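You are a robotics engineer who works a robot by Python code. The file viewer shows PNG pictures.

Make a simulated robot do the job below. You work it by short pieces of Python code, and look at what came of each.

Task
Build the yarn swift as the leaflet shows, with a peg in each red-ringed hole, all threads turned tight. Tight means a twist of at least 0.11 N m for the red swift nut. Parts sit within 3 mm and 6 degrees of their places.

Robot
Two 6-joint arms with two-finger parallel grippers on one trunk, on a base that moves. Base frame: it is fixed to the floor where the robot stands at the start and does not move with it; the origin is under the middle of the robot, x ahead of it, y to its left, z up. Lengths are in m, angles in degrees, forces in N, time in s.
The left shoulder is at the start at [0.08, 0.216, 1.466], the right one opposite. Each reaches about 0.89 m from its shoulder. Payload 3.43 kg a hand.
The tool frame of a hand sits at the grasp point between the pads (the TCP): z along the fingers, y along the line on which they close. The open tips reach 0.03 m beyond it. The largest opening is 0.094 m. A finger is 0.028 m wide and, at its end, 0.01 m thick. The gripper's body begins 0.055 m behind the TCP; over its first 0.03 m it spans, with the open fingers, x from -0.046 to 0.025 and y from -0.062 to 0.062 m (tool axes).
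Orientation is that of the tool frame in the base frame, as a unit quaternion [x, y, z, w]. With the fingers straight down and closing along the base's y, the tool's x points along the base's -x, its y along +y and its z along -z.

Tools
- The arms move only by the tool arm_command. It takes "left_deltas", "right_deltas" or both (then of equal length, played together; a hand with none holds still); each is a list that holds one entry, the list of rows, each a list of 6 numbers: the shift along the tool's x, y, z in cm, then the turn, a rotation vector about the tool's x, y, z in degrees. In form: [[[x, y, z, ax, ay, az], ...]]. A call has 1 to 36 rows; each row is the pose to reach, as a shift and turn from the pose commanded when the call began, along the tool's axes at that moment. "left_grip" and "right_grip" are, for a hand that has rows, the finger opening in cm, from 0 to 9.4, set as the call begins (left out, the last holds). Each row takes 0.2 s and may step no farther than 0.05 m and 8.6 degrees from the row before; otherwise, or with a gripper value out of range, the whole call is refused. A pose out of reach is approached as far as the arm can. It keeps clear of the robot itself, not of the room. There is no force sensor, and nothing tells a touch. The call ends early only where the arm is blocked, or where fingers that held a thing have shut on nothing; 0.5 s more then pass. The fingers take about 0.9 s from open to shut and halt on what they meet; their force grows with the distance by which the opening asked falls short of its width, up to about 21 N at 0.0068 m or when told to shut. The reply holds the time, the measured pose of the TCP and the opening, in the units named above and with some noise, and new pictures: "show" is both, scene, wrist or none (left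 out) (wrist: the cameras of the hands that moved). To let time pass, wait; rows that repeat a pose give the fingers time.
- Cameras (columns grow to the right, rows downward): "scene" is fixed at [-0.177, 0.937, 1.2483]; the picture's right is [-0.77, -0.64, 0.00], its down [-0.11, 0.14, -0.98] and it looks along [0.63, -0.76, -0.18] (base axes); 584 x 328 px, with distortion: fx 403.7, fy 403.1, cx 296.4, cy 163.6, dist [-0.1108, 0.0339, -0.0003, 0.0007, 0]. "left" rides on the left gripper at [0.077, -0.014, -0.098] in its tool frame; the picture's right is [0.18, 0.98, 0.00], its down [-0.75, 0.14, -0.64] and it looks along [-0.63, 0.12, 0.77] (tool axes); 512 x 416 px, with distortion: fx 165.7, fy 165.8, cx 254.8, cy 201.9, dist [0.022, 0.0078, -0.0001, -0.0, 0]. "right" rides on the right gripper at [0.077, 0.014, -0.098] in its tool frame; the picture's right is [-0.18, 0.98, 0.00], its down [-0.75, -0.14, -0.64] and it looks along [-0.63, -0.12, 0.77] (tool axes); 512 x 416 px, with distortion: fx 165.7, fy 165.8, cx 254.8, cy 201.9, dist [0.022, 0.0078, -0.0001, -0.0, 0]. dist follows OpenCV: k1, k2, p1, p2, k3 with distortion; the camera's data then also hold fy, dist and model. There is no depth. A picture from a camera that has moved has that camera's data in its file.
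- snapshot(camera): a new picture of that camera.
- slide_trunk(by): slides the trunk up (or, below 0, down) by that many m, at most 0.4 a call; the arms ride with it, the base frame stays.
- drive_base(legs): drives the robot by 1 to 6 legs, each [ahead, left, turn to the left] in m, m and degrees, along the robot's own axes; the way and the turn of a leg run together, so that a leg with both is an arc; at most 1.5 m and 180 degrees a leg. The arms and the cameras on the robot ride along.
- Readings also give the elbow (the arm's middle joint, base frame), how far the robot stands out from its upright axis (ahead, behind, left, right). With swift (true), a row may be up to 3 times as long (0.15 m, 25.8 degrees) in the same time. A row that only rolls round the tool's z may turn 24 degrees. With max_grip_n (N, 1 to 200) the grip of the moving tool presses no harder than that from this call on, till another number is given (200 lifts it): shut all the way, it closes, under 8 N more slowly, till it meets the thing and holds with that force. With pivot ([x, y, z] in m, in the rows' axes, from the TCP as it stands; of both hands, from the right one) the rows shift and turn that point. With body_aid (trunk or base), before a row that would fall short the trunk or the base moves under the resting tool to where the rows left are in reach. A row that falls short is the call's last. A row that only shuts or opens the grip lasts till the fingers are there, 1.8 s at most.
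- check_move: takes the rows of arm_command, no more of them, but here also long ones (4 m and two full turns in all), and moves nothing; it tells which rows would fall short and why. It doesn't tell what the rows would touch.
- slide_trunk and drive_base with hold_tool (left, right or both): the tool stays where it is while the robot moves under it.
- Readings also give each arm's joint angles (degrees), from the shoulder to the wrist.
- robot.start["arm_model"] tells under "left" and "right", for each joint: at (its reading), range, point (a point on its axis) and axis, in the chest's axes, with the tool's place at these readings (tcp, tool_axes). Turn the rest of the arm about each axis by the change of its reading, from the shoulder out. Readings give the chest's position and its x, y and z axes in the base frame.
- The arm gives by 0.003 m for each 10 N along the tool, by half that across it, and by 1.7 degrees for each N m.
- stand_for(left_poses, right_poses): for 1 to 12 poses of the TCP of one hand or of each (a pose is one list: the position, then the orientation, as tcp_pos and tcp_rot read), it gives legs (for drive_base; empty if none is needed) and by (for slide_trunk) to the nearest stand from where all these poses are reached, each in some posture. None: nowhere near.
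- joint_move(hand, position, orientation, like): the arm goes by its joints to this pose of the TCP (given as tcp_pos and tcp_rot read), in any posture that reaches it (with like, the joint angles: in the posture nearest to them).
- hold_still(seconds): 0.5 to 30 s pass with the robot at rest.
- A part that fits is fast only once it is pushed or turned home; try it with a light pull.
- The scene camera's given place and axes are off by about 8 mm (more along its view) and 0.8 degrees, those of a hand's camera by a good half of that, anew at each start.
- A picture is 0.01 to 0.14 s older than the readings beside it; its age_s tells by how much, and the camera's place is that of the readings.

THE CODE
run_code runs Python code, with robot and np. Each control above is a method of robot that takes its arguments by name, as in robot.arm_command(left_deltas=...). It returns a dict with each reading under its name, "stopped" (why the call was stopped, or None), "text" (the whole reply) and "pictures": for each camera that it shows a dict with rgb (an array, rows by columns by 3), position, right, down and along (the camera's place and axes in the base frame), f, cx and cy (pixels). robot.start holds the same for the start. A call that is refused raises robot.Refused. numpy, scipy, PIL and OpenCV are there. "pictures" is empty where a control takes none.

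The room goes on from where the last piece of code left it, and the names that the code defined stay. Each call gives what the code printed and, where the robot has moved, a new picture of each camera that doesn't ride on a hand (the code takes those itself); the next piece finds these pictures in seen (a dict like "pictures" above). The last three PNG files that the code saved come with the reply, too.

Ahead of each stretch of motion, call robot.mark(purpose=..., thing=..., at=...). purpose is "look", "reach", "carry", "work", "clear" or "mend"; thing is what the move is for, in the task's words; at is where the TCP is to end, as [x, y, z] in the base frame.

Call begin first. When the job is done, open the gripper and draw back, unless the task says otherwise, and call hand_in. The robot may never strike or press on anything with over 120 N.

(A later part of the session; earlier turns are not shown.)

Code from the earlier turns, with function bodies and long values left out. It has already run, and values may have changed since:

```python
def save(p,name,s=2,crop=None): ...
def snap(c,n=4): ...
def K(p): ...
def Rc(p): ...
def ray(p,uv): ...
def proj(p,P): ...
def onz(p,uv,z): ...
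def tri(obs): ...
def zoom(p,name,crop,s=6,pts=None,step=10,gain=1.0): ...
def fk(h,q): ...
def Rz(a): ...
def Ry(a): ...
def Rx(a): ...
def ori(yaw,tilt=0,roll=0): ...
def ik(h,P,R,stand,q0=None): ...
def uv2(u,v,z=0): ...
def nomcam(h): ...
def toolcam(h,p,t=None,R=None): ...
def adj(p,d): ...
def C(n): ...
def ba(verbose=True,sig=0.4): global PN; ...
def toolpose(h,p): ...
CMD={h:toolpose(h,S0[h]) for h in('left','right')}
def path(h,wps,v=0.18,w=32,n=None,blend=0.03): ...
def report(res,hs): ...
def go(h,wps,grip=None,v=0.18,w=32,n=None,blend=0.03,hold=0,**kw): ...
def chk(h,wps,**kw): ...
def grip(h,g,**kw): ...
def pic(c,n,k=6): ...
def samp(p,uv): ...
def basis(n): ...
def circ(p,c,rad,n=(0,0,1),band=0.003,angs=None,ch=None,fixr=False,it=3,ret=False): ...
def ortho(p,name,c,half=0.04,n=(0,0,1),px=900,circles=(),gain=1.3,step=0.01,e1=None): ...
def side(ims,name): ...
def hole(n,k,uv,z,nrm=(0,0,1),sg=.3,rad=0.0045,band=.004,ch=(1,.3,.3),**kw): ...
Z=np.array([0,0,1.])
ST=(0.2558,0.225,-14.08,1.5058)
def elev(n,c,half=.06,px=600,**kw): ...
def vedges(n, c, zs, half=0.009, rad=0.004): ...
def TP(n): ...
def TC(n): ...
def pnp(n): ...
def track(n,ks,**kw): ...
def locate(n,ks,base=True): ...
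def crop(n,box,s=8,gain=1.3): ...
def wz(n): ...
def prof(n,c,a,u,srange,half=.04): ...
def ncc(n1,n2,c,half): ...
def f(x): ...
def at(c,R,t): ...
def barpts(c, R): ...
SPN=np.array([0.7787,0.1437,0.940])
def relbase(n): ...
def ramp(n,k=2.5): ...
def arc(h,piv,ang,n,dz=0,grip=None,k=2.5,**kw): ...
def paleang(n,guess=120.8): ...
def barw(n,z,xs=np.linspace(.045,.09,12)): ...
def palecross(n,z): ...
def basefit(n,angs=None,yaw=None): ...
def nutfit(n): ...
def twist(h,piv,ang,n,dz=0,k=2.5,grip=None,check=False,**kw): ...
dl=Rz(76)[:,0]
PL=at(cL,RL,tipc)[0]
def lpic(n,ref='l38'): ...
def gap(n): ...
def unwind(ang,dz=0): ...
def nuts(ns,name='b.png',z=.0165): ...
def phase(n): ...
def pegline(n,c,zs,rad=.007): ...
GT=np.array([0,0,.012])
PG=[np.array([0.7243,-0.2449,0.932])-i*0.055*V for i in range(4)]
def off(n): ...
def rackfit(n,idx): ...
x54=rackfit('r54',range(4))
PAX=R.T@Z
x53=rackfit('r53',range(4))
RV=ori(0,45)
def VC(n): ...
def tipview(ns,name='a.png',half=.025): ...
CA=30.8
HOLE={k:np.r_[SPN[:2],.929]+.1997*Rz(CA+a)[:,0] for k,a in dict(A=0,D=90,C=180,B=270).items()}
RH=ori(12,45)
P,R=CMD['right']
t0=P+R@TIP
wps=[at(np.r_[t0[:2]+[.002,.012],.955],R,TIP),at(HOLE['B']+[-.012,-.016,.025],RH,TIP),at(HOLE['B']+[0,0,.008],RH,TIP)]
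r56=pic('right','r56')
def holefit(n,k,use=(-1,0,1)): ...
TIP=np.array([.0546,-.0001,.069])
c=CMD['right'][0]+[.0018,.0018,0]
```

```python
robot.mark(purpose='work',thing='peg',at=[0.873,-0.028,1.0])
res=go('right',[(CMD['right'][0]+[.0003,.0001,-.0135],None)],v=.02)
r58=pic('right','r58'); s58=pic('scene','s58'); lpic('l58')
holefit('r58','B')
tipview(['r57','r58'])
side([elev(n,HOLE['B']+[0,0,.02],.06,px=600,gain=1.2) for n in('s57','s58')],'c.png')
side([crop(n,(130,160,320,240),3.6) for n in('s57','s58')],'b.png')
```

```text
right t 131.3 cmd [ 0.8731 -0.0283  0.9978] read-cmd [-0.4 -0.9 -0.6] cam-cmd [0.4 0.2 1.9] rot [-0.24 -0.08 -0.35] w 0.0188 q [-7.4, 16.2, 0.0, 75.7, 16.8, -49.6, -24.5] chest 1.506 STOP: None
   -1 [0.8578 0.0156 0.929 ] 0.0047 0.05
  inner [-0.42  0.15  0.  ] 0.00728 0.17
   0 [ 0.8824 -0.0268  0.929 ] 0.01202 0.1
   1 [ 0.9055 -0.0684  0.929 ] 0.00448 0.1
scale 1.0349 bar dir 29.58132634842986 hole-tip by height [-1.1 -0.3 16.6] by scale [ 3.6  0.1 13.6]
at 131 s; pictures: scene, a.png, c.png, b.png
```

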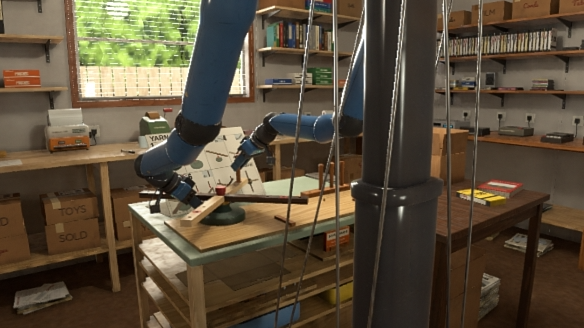

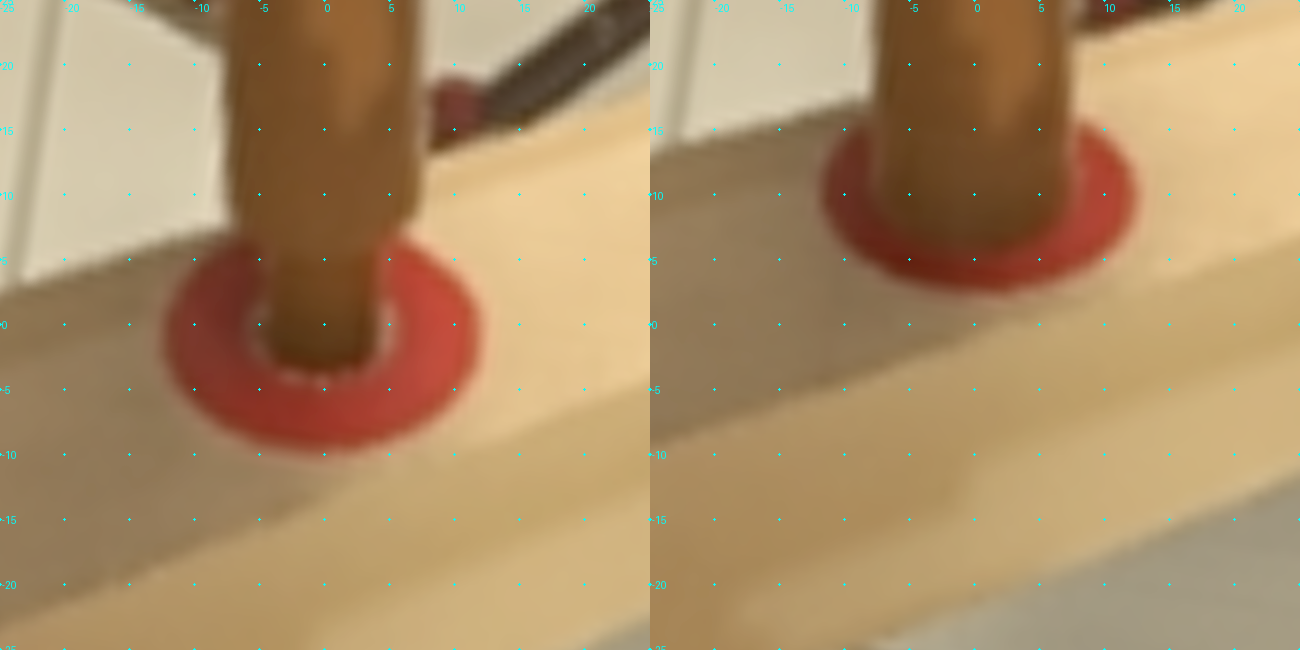

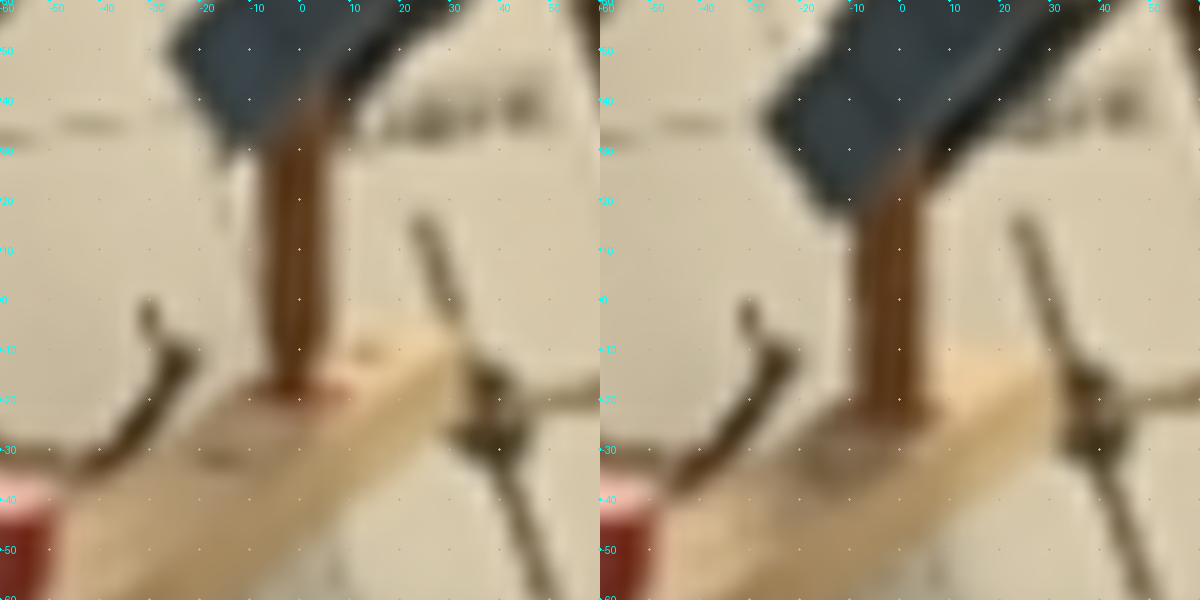

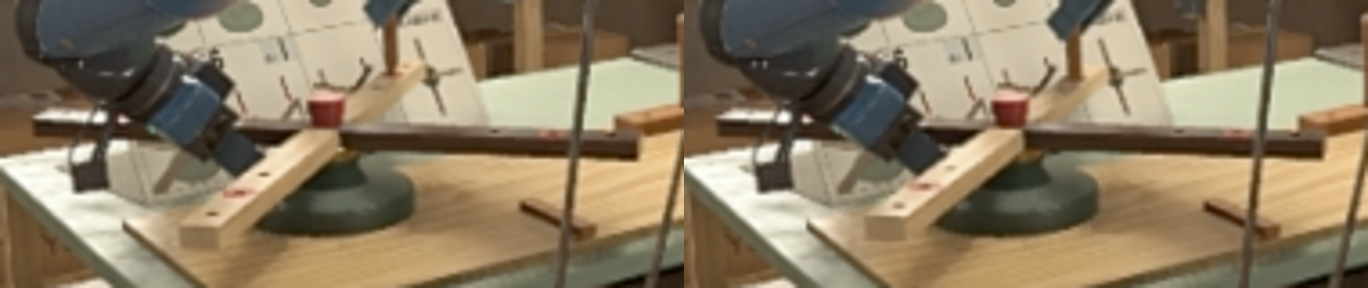

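```python
res=go('right',[(CMD['right'][0]+[0,0,-.003],None)],v=.02)
r59=pic('right','r59'); s59=pic('scene','s59'); lpic('l59')
holefit('r59','B')
res=go('right',[(CMD['right'][0]+[0,0,.010],None)],v=.025)
r60=pic('right','r60'); s60=pic('scene','s60'); lpic('l60')
holefit('r60','B')
tipview(['r58','r59','r60'])
side([elev(n,HOLE['B']+[0,0,.02],.06,px=450,gain=1.2) for n in('s57','s59','s60')],'c.png')
side([crop(n,(170,100,340,240),2.6,2) for n in('l57','l59','l60')],'b.png')
```

```text
right t 132.0 cmd [ 0.8731 -0.0283  0.9948] read-cmd [-1.  -0.6  1.1] cam-cmd [-1.  -1.4  0.6] rot [-0.13 -0.03 -0.34] w 0.0188 q [-7.2, 16.3, 0.0, 75.0, 17.1, -49.2, -24.8] chest 1.5059 STOP: None
   -1 [0.8518 0.012  0.929 ] 0.00451 0.06
  inner [-0.53 -0.31  0.  ] 0.00663 0.27
   0 [ 0.874  -0.0287  0.929 ] 0.01133 0.18
   1 [ 0.9086 -0.0674  0.929 ] 0.00559 0.47
scale 1.0239 bar dir 35.55938867185061 hole-tip by height [-8.1 -0.7 21. ] by scale [-5.1 -0.5 19. ]
right t 133.3 cmd [ 0.8731 -0.0283  1.0048] read-cmd [-2.6 -2.7 -0.4] cam-cmd [-0.5 -0.2 -0.5] rot [-0.17 -0.03 -0.36] w 0.0188 q [-7.2, 16.1, 0.0, 77.0, 16.7, -50.9, -24.3] chest 1.5059 STOP: None
   -1 [0.8583 0.0169 0.929 ] 0.00485 0.05
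  inner [-0.06 -0.98  0.  ] 0.00628 0.28
   0 [ 0.8847 -0.0264  0.929 ] 0.01248 0.06
   1 [ 0.9099 -0.0698  0.929 ] 0.00478 0.1
scale 0.9914 bar dir 30.74870085195925 hole-tip by height [ 2.1  0.4 12. ] by scale [ 1.   0.3 12.8]
at 133 s; pictures: scene, a.png, c.png, b.png
```

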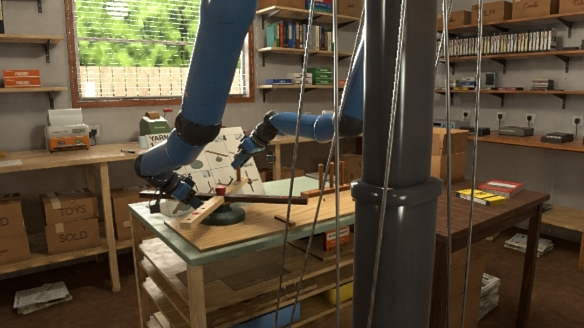

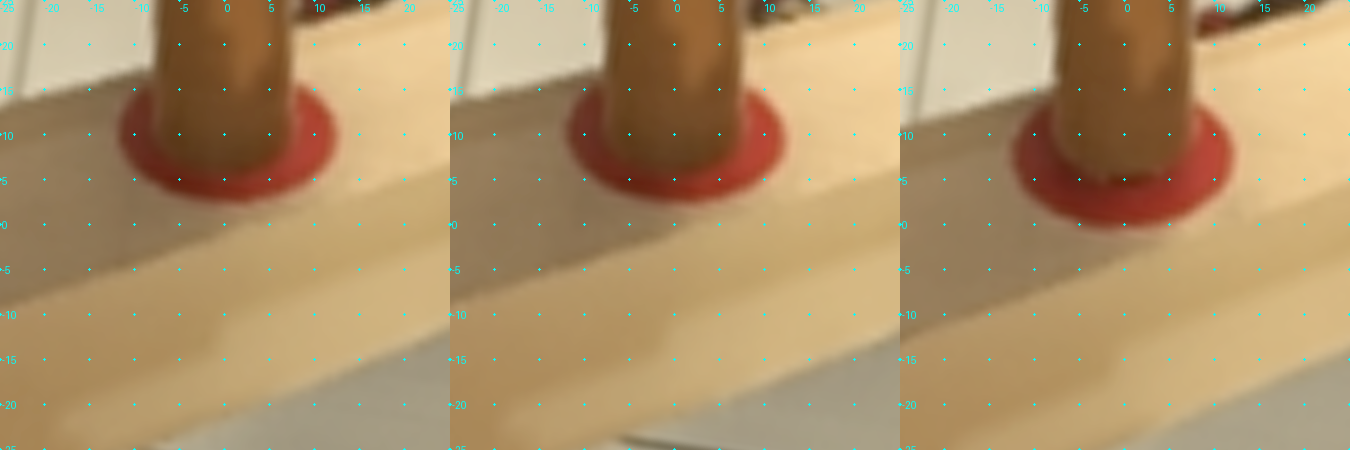

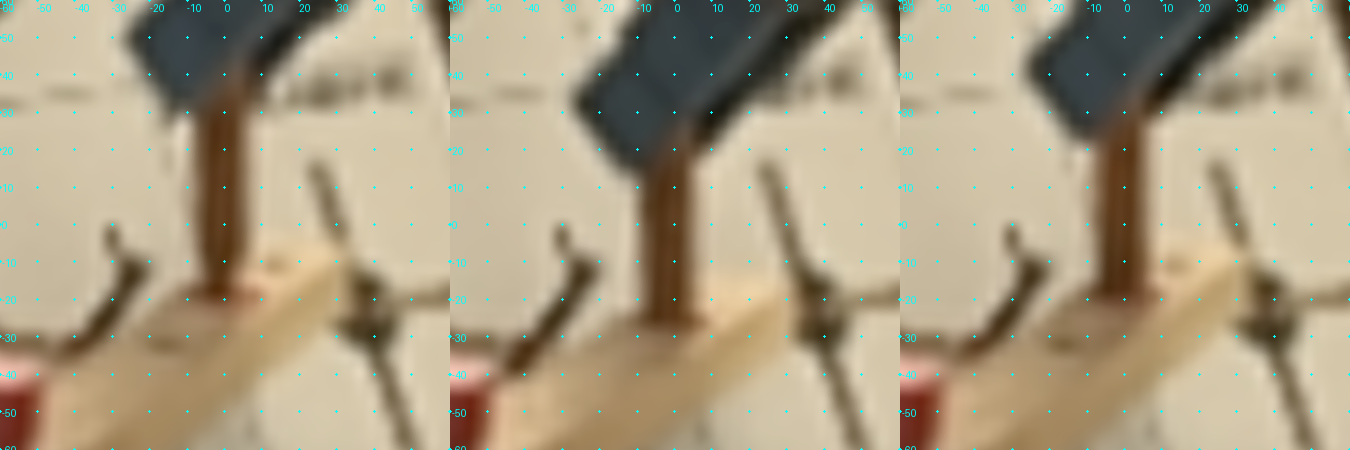

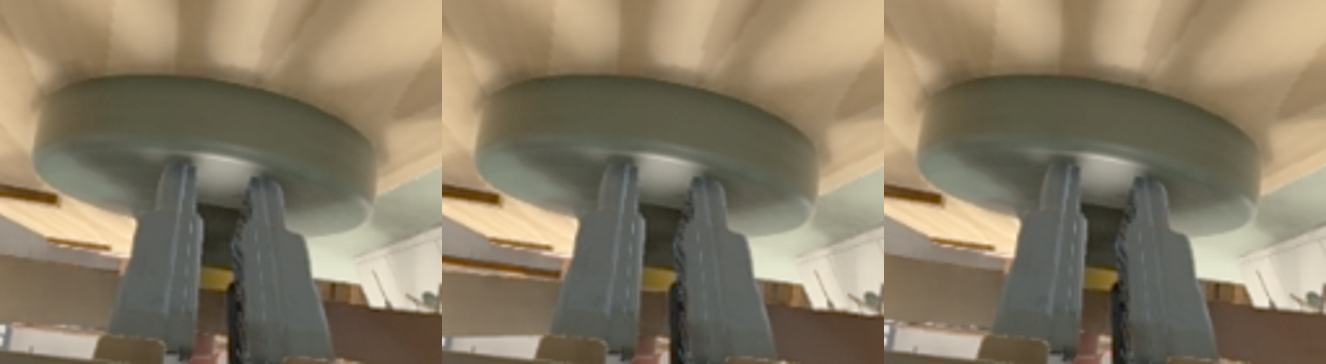

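```python
res=go('right',[(CMD['right'][0]+[0,0,-.0035],None)],n=1)
robot.mark(purpose='clear',thing='peg',at=[0.82,-0.04,1.015])
res=grip('right',3.2)
r61=pic('right','r61')
PG=[p_+[.0012,-.0003,0] for p_ in PG]
HG=[-22,-24,-28,-30]
def pre(i): return at(PG[i]-.05*Rz(HG[i])[:,0]+[0,0,.022],ori(HG[i],45),GT)
P,R=CMD['right']
wr=[(P-.055*Rz(12)[:,0]+[0,0,.012],None),(pre(1)[0]+[0.0,.06,.035],ori(-18,45)),pre(1)]
wl=[(PL+0.015*dl+[0,0,.022],None),(PL+0.24*dl+[0,0,.17],None)]
rr,er=path('right',wr,v=.18,n=13,blend=.03); rl,el=path('left',wl,n=13)
print(robot.check_move(left_deltas=[rl],right_deltas=[rr])['text'],ik('left',*el,ST,[19,17,0,80,39,-103,-93]))
tipview(['r59','r61'])
```

```text
right t 133.8 cmd [ 0.8731 -0.0283  1.0013] read-cmd [-0.8 -2.8 -0.5] cam-cmd [-1.  -0.6  0.4] rot [-0.13  0.03 -0.29] w 0.0188 q [-7.2, 16.2, 0.0, 76.4, 16.9, -50.4, -24.5] chest 1.5059 STOP: None
right t 134.6 cmd [ 0.8731 -0.0283  1.0013] read-cmd [-2.3 -0.5  0.1] cam-cmd [-1.4 -0.8 -0.1] rot [-0.19 -0.07 -0.27] w 0.0319 q [-7.2, 16.1, 0.0, 76.3, 16.9, -50.2, -24.4] chest 1.5059 STOP: None
left hand would fall short: row 11, 12, 13 (row 11: joint 5 at its end (1 is at the shoulder); short by 0.007 m and 0.0 degrees; no clear posture reaches the last pose from here; it does with the base -0.071 m ahead and 0.071 to the left; it does with the tool turned by [8.0, -10.0, 8.0] degrees about the base axes; with body_aid the robot looks for a place from which the rows are in reach) (array([  33.,   29.,    0.,   68.,   43., -115., -109.]), 0.083, array([0.58, 0.48, 1.21]))
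at 135 s; pictures: scene, a.png
```

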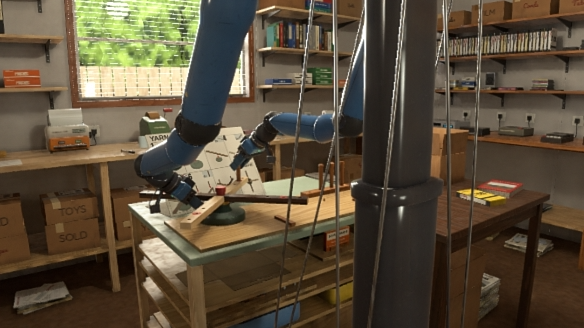

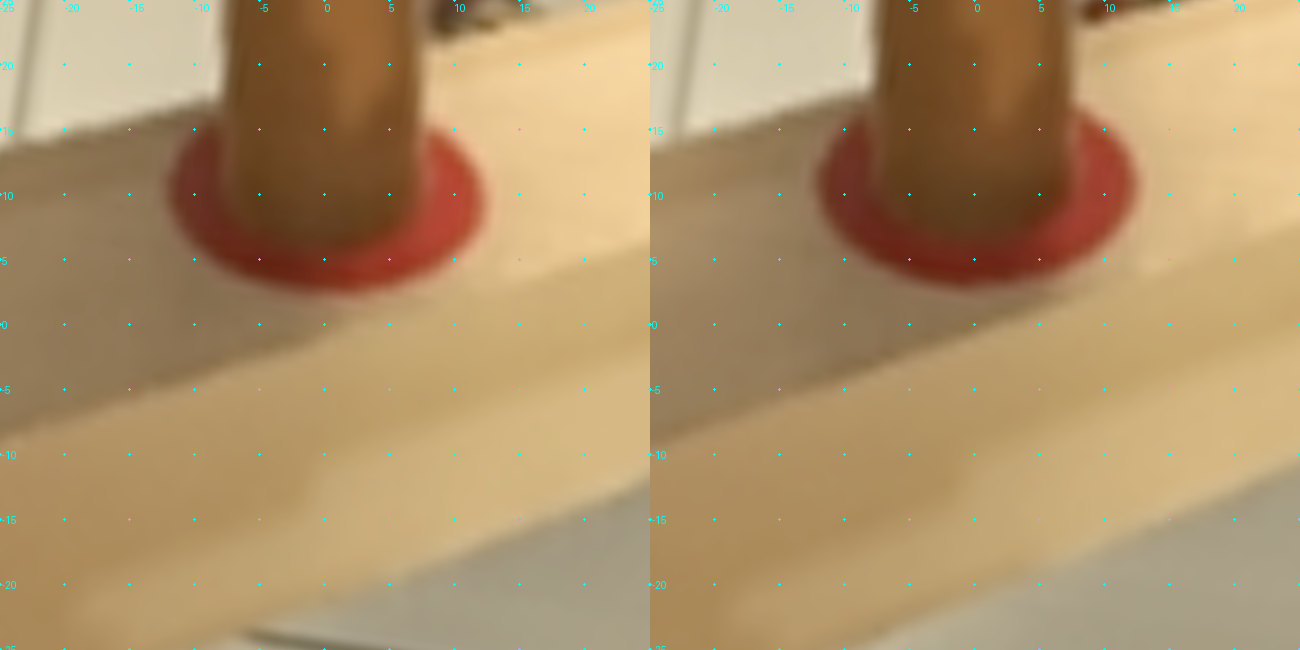

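```python
wl=[(PL+0.015*dl+[0,0,.022],None),(PL+0.235*dl+[0.01,0,.135],ori(-96,45))]
rl,el=path('left',wl,n=13); tx=robot.check_move(left_deltas=[rl],right_deltas=[rr])['text']; print(tx); assert tx.startswith('every')
robot.mark(purpose='reach',thing='peg',at=list(at(PG[1],ori(HG[1],45),GT)[0]))
res=robot.arm_command(left_deltas=[rl],right_deltas=[rr]); CMD['right']=er;CMD['left']=el; report(res,['left','right'])
r62=pic('right','r62'); s62=pic('scene','s62'); l62=pic('left','l62')
x=rackfit('r62',[1,2,3]); print(off('r62'))
zoom(r62,'b.png',(0,0,512,300),2.6,step=20,pts=proj(r62,[p_+[0,0,dz] for p_ in PG for dz in(-.061,0,.037)]))
zoom(l62,'a.png',(0,0,512,300),2.6,step=20,pts=proj(l62,list(HOLE.values())))
zoom(s62,'c.png',(130,130,360,250),6,pts=proj(s62,barpts(np.r_[SPN[:2],.92],ori(30.85))))
```

```text
every row is in reach
left t 138.2 cmd [0.8635 0.4435 1.0396] read-cmd [-1.1 -1.3  0.2] cam-cmd [-1.5 -1.9  0.2] rot [ 0.11  0.15 -0.14] w 0.0155 q [33.3, 28.3, 0.0, 64.9, 42.7, -110.1, -106.3] chest 1.506 STOP: None
right t 138.2 cmd [ 0.6588 -0.2748  0.9625] read-cmd [-2.4 -1.8 -2.5] cam-cmd [-2.9 -1.7 -0.6] rot [-0.01  0.19 -0.25] w 0.0319 q [26.8, -4.7, 0.0, 94.9, 15.9, -47.6, -22.9] chest 1.506 STOP: None
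r62 [-0.47 -0.88  0.  ] off 1.1 width 15.4 exp 15.0
r62 [-0.68 -0.73  0.  ] off 1.2 width 15.3 exp 15.0
r62 [-0.82 -0.58  0.  ] off 1.5 width 14.8 exp 15.0
r62 rack shift [-1.4604 -0.3953] [-0.0617  0.1371 -0.079 ]
[-0.0029 -0.0017 -0.0006]
at 138 s; pictures: scene, b.png, a.png, c.png
```

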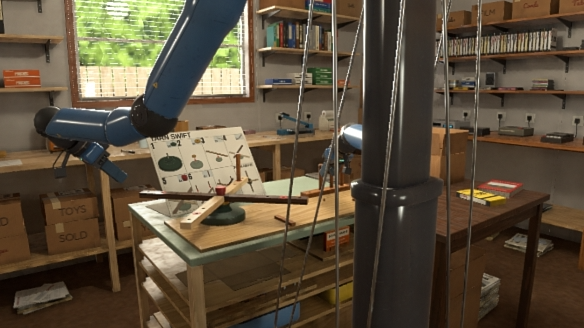

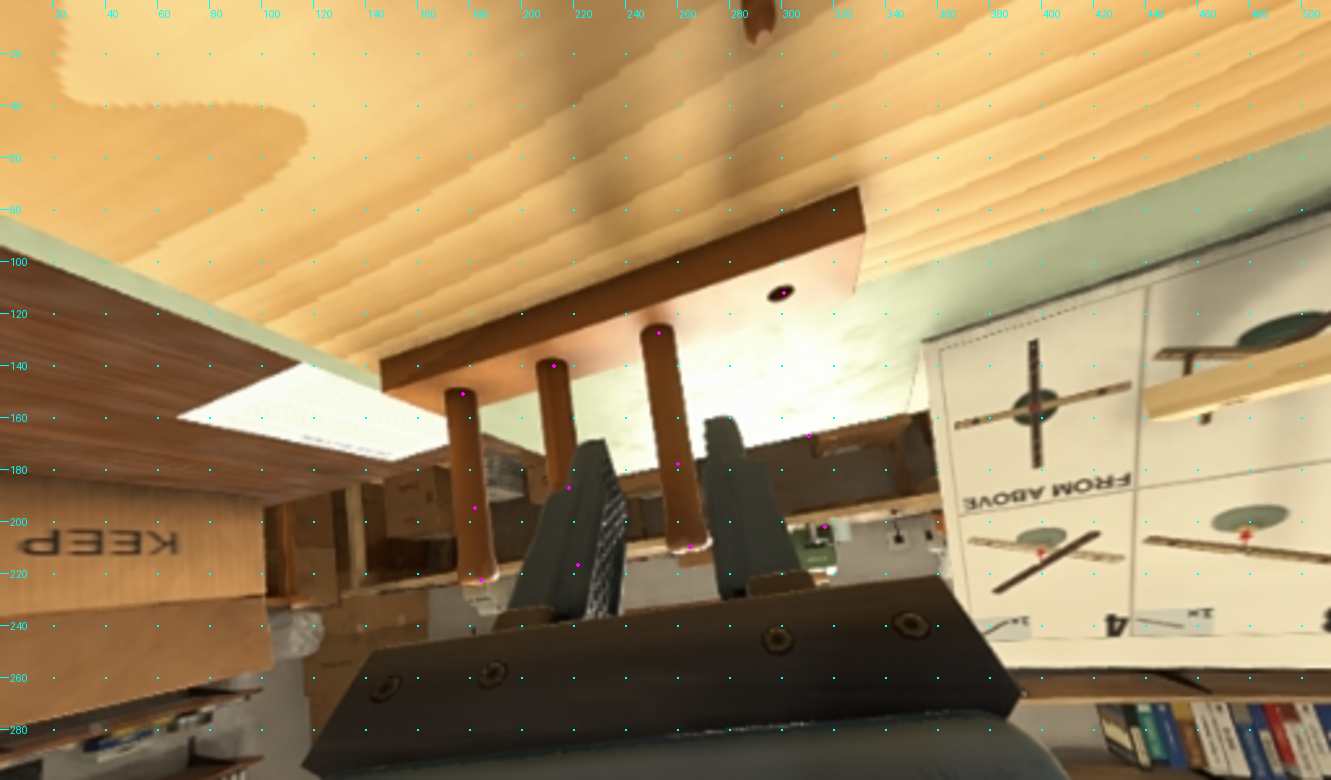

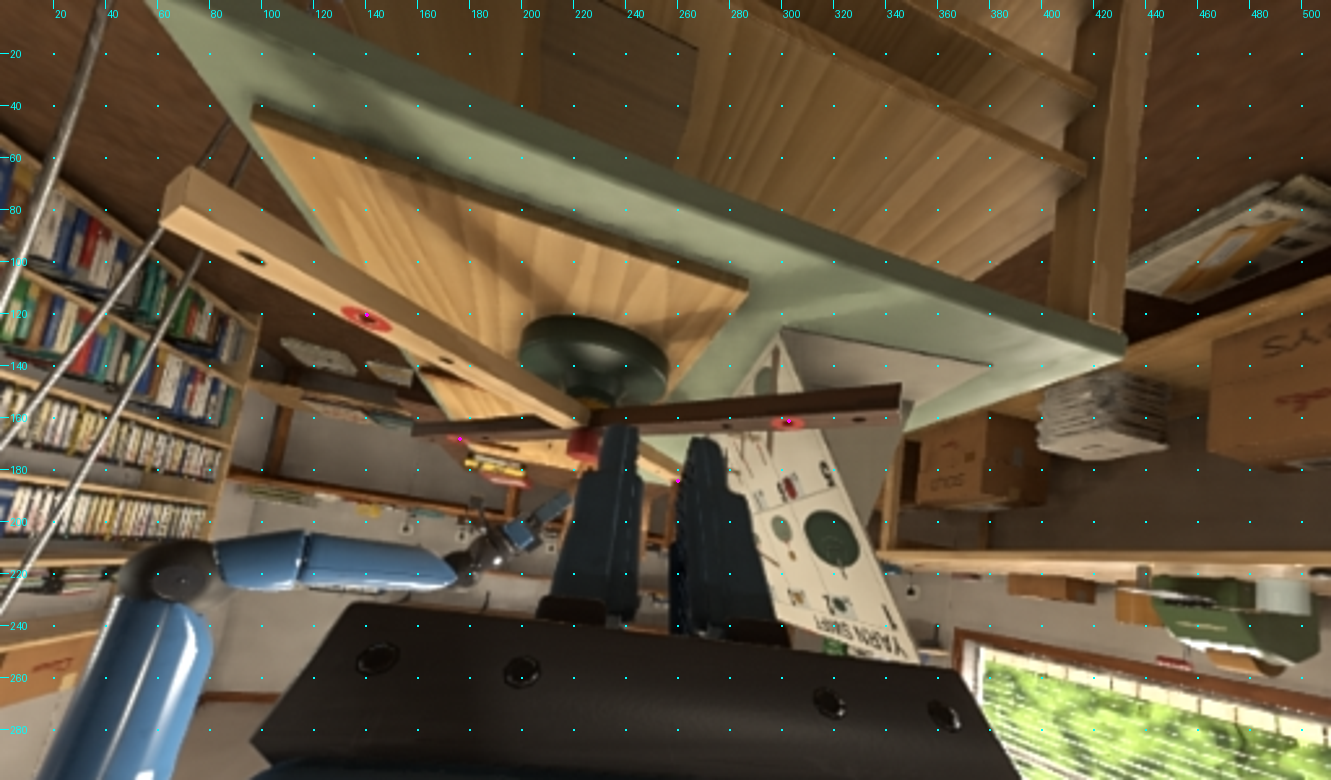

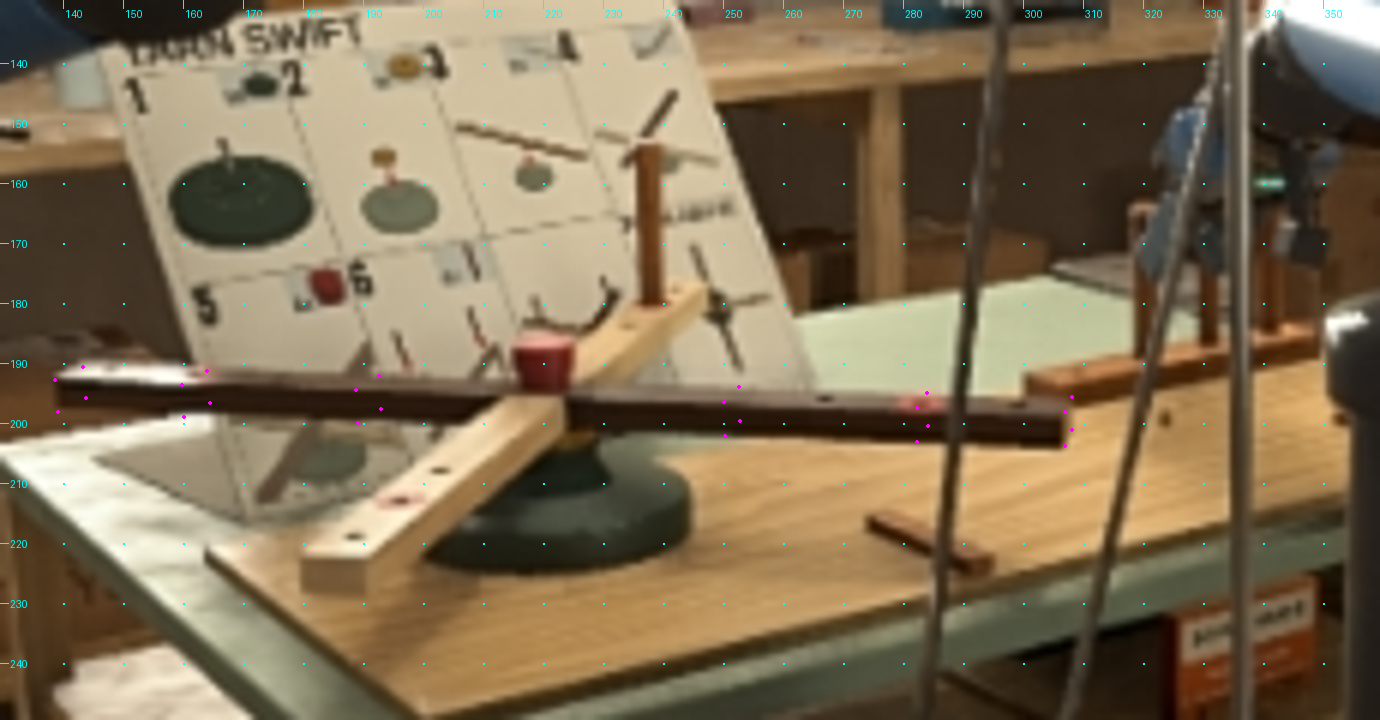

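```python
def takepeg(i,n0,n1,x):
    global TIP
    R=ori(HG[i],45); go('right',[at(PG[i]+x-off(n0),R,(0,0,.013))],v=.07)
    res=grip('right',0); pic('right',n1); assert 0.014<res['right_gripper_width']<0.021
takepeg(1,'r62','r63',x)
x=rackfit('r63',[1,2,3]); P,R=TP('r63'); TIP=R.T@(PG[1]+x-[0,0,.077]-P); print(TIP)
assert np.linalg.norm(TIP-[.0546,0,.069])<.004
RH=ori(21,45)
robot.mark(purpose='carry',thing='peg',at=list(at(HOLE['A']-[0,0,.015],RH,TIP)[0]))
P,R=CMD['right']; t0=P+R@TIP
res=go('right',[(P+[0,0,.03],None)],v=.07)
r64=pic('right','r64')
wps=[at(np.r_[t0[:2]+[.004,.025],.96],R,TIP),at((0.775,0.02,.972),ori(2,45),TIP),at(HOLE['A']+[-.02,-.016,.03],RH,TIP),at(HOLE['A']+[.001,.001,.009],RH,TIP)]
chk('right',wps,v=.22,blend=.06)
res=go('right',wps,v=.22,blend=.06)
r65=pic('right','r65'); s65=pic('scene','s65'); l65=pic('left','l65')
holefit('r65','A',use=(-1,0))
tipview(['r63','r64','r65'])
zoom(r65,'b.png',(0,0,512,300),2.6,step=20,pts=proj(r65,[HOLE['A']]))
side([elev(n,HOLE['A']+[0,0,.02],.05,px=650,gain=1.2,step=.005) for n in('s65','l65')],'c.png')
```

```text
right t 139.9 cmd [ 0.7052 -0.2935  0.9418] read-cmd [-2.6 -2.3  1.3] cam-cmd [-3.2 -1.4  1.2] rot [-0.04  0.09 -0.2 ] w 0.0319 q [24.2, 3.3, 0.0, 82.7, 14.5, -42.8, -20.9] chest 1.506 STOP: None
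right t 140.6 cmd [ 0.7052 -0.2935  0.9418] read-cmd [-2.5 -2.2  1.1] cam-cmd [-3.1 -1.4  0.8] rot [-0.04  0.1  -0.2 ] w 0.0193 q [24.2, 3.4, 0.0, 82.6, 14.5, -42.8, -20.9] chest 1.506 STOP: None
r63 [-0.51 -0.86  0.  ] off 1.4 width 15.5 exp 15.0
r63 [-0.76 -0.65  0.  ] off 1.5 width 15.5 exp 15.0
r63 [-0.89 -0.46  0.  ] off 2.1 width 14.9 exp 15.0
r63 rack shift [-2.0394 -0.2771] [-0.0772  0.1819 -0.1119]
[ 0.0556 -0.0001  0.0683]
right t 141.9 cmd [ 0.7052 -0.2935  0.9718] read-cmd [-0.5 -1.5  0.3] cam-cmd [ 0.1 -0.3  0.3] rot [-0.08  0.21 -0.25] w 0.0193 q [24.0, 2.9, 0.0, 88.5, 13.0, -48.1, -18.8] chest 1.506 STOP: None
18 every row is in reach
right t 146.1 cmd [0.9428 0.2438 1.0256] read-cmd [ 1.8 -3.1 -1.6] cam-cmd [ 2.1 -2.   0.4] rot [ 0.01  0.13 -0.4 ] w 0.0193 q [-34.3, 38.3, 0.0, 44.9, 0.5, -38.4, -0.7] chest 1.506 STOP: None
   -1 [0.9116 0.2202 0.929 ] 0.00496 0.05
  inner [-0.26 -0.15  0.  ] 0.00496 0.1
   0 [0.9556 0.2456 0.929 ] 0.01182 0.06
scale 0.9824 bar dir 30.052717961608828 hole-tip by height [ 2.5  0.7 -9.4] by scale [ 0.1  0.1 -7.4]
at 146 s; pictures: scene, a.png, b.png, c.png
```

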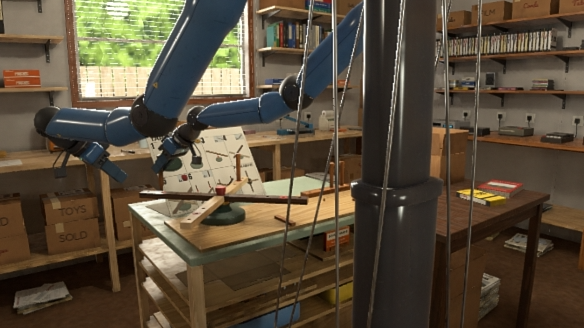

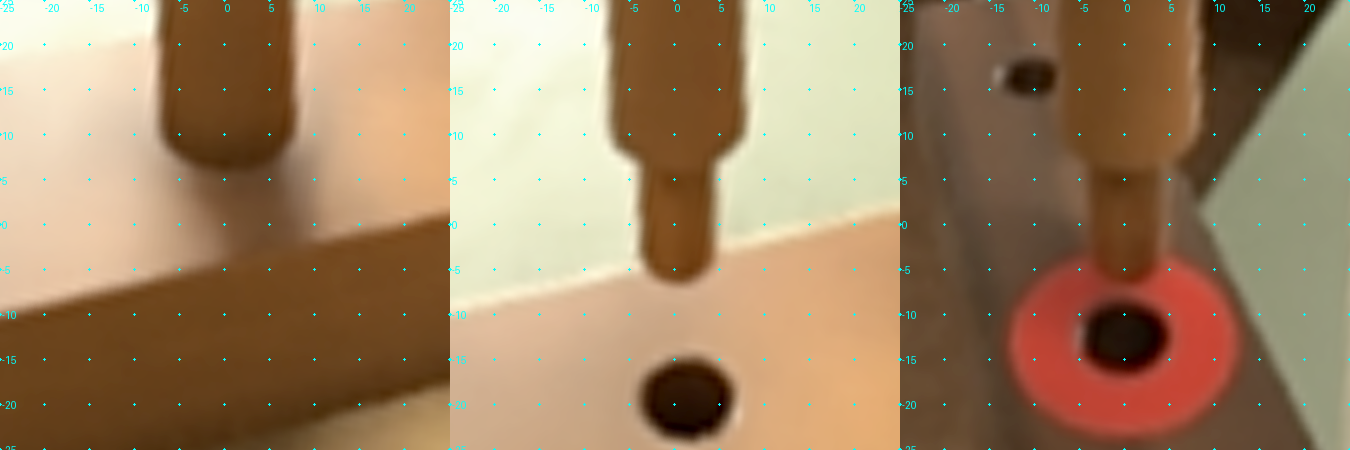

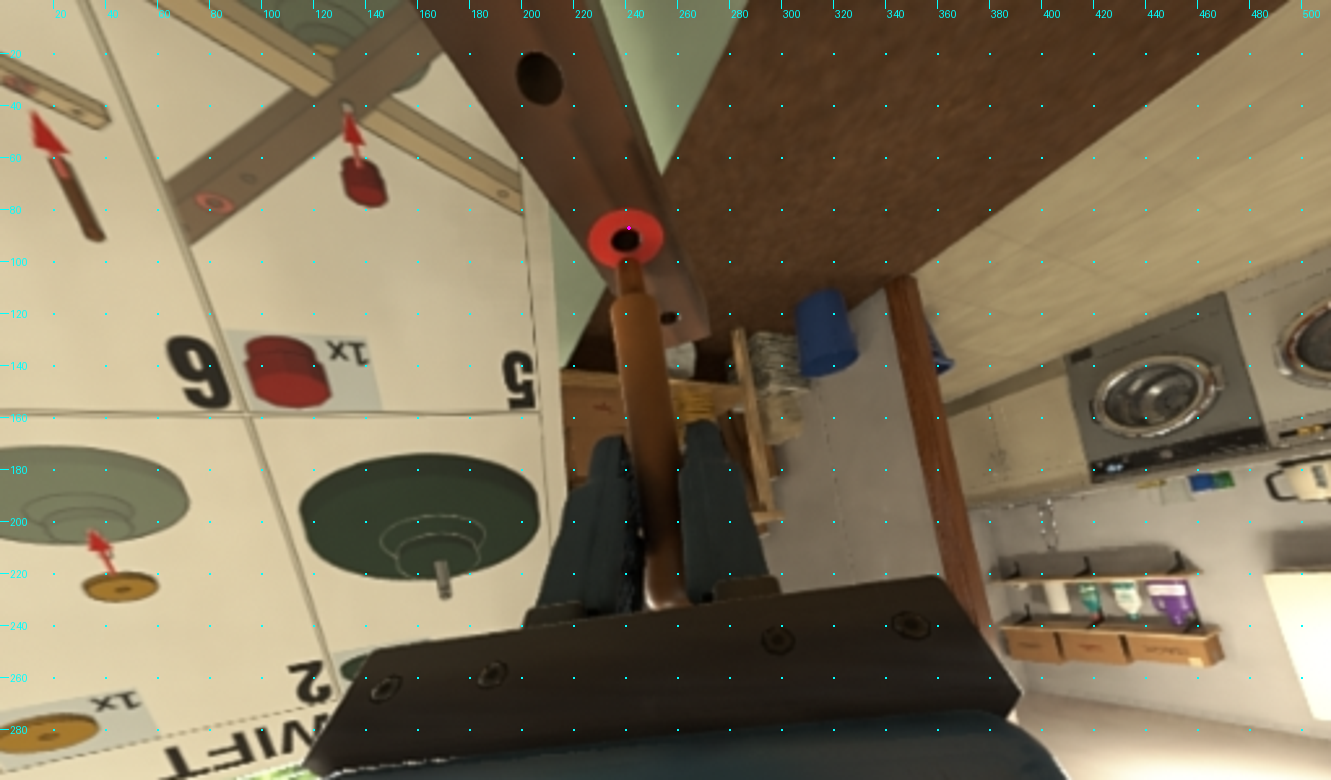

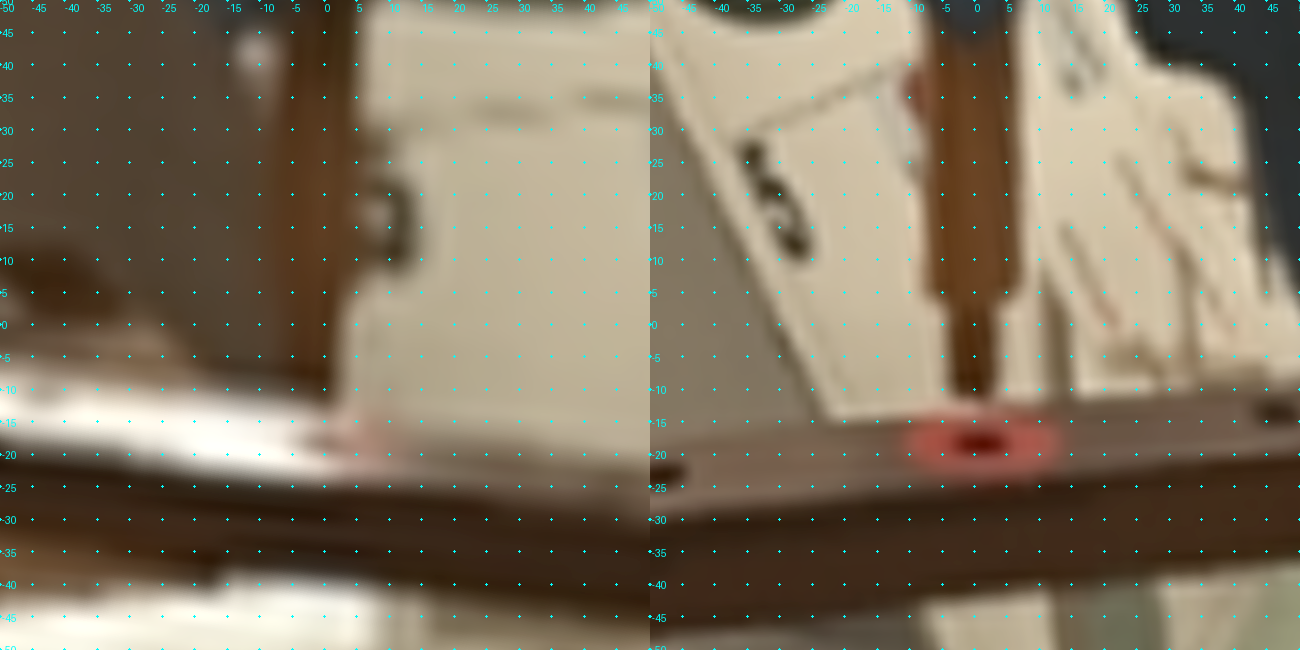

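```python
c=CMD['right'][0]+[-.0014,.0001,0]
res=go('right',[(c+[0,0,-.003],None),(c+[0,0,-.012],None)],v=.02)
r66=pic('right','r66'); s66=pic('scene','s66'); lpic('l66','l65')
tipview(['r65','r66'])
side([elev(n,HOLE['A']+[0,0,.02],.05,px=650,gain=1.2,step=.005) for n in('l65','l66')],'c.png')
```

```text
right t 147.6 cmd [0.9414 0.2439 1.0136] read-cmd [ 0.4 -1.6 -1.1] cam-cmd [-0.  -2.2 -0.4] rot [-0.02  0.2  -0.41] w 0.0193 q [-34.4, 38.6, 0.0, 42.2, 0.3, -35.9, -0.4] chest 1.506 STOP: None
at 148 s; pictures: scene, a.png, c.png
```

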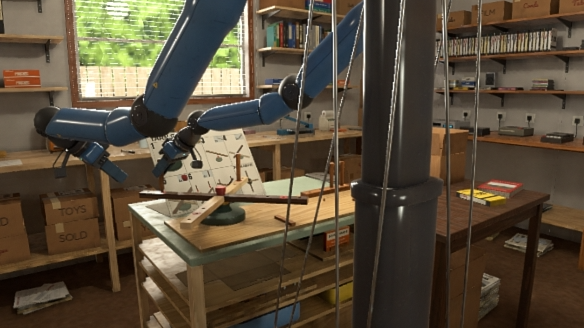

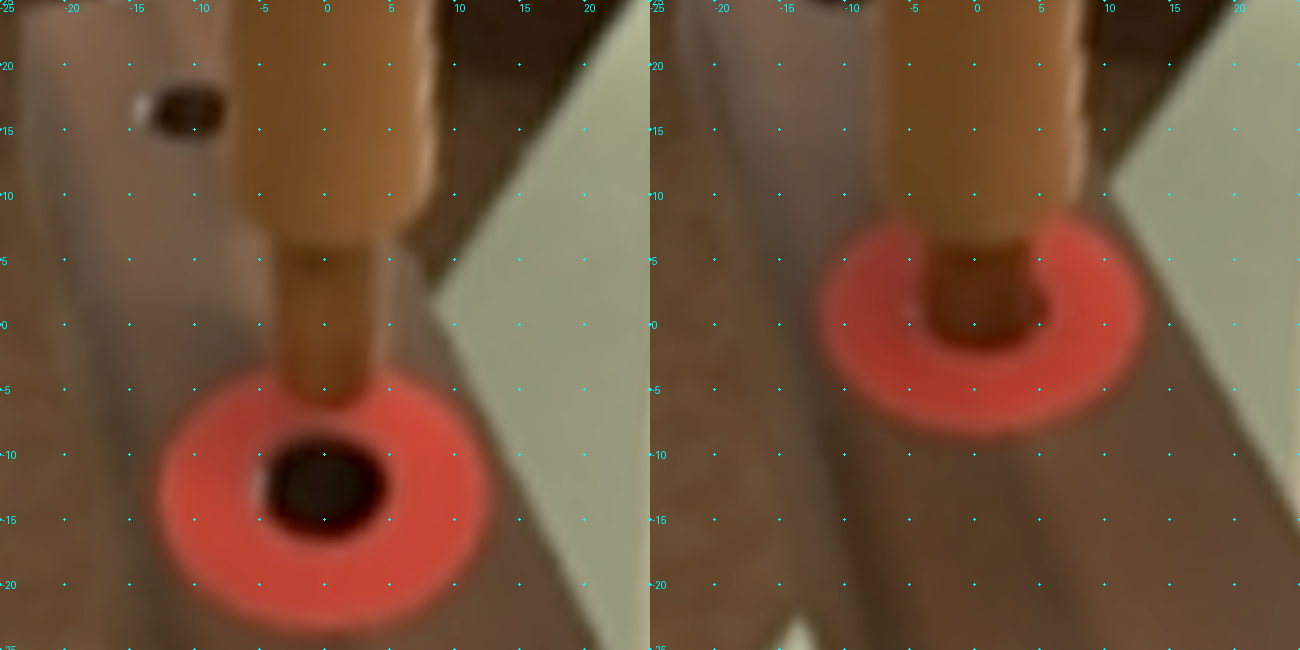

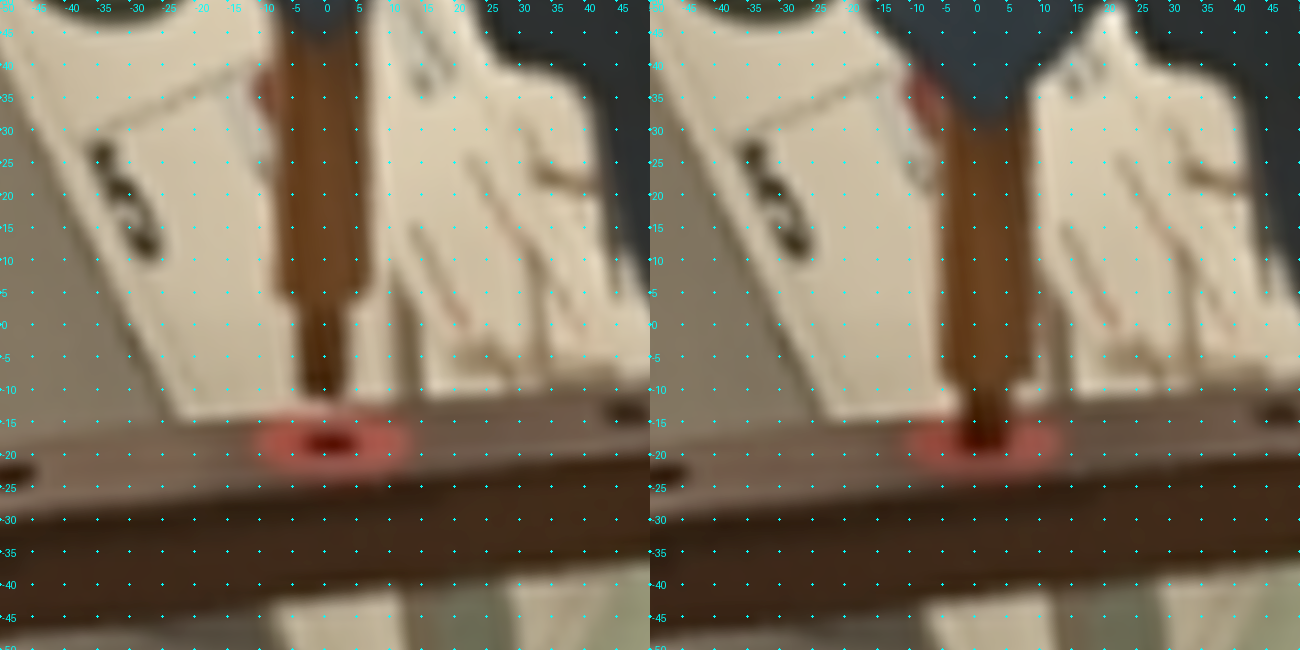

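```python
robot.mark(purpose='work',thing='peg',at=list(CMD['right'][0]+[0,0,-.0105]))
res=go('right',[(CMD['right'][0]+[.0003,0,-.0107],None)],v=.02)
r67=pic('right','r67'); lpic('l67','l65')
robot.mark(purpose='clear',thing='peg',at=list(CMD['right'][0]-.06*Rz(21)[:,0]+[0,0,.015]))
res=grip('right',3.2)
r68=pic('right','r68')
P,R=CMD['right']
robot.mark(purpose='reach',thing='peg',at=list(at(PG[2],ori(HG[2],45),GT)[0]))
wr=[(P-.08*Rz(21)[:,0]+[0,0,.018],None),((0.74,0.03,1.025),ori(0,45)),(pre(2)[0]+[0.0,.06,.025],ori(-24,45)),pre(2)]
res=go('right',wr,v=.24,blend=.04)
r69=pic('right','r69'); s69=pic('scene','s69'); lpic('l69','l65')
def rackfit(n,idx,holes=()):
    A=[];b=[]; p=C(n)
    for i in idx:
        e,m=pegline(n,PG[i],np.linspace(.876,.895,14),.0075); A.append(e[:2]);b.append(m)
    for i in holes:
        c=np.r_[PG[i][:2],.871]; o=circ(p,c,.005,band=.004,ch=(1,.3,.3),it=4); e=np.cross(Z,p['position']-c); e/=np.linalg.norm(e); A.append(e[:2]); b.append((o[0]-c)@e); print('hole',i,o)
    x=np.linalg.lstsq(np.array(A),np.array(b),rcond=None)[0]; print(n,'rack shift',x*1e3,(np.array(A)@x-b)*1e3); return np.r_[x,0]
x=rackfit('r69',[2,3],[0,1]); print(off('r69'))
tipview(['r67','r68'])
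side([elev(n,HOLE['A']+[0,0,.04],.07,px=650,gain=1.2) for n in('l67','l69')],'c.png')
zoom(r69,'b.png',(0,0,512,300),2.6,step=20,pts=proj(r69,[p_+[0,0,dz] for p_ in PG for dz in(-.061,0,.037)]))
```

```text
right t 148.9 cmd [0.9417 0.2439 1.0029] read-cmd [-0.1 -2.1 -0.5] cam-cmd [-0.1 -1.   0.6] rot [-0.09  0.26 -0.38] w 0.0193 q [-34.5, 39.8, 0.0, 38.0, 0.3, -33.0, -0.3] chest 1.506 STOP: None
right t 149.7 cmd [0.9417 0.2439 1.0029] read-cmd [-0.5 -2.5 -0.7] cam-cmd [-0.5 -1.4  0.4] rot [-0.09  0.26 -0.37] w 0.0323 q [-34.5, 39.7, 0.0, 38.3, 0.3, -33.1, -0.4] chest 1.506 STOP: None
right t 153.6 cmd [ 0.6472 -0.3245  0.9625] read-cmd [-2.3 -0.8 -1.3] cam-cmd [-2.2 -0.7 -1.1] rot [-0.09 -0.29 -0.1 ] w 0.0323 q [32.7, -1.3, 0.0, 91.2, 18.1, -47.5, -25.8] chest 1.506 STOP: None
r69 [-0.54 -0.84  0.  ] off 0.9 width 15.5 exp 15.0
r69 [-0.73 -0.68  0.  ] off 1.0 width 15.3 exp 15.0
hole 0 (array([ 0.7245, -0.2471,  0.871 ]), np.float64(0.00509), (np.float64(358.75), np.float64(87.28)), 0.1)
hole 1 (array([ 0.7114, -0.2998,  0.871 ]), np.float64(0.00517), (np.float64(298.33), np.float64(110.1)), 0.15)
r69 rack shift [ 0.4333 -1.6667] [ 0.2251 -0.2247 -0.171   0.1395]
[-0.0022 -0.0007 -0.0011]
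at 154 s; pictures: scene, a.png, c.png, b.png
```

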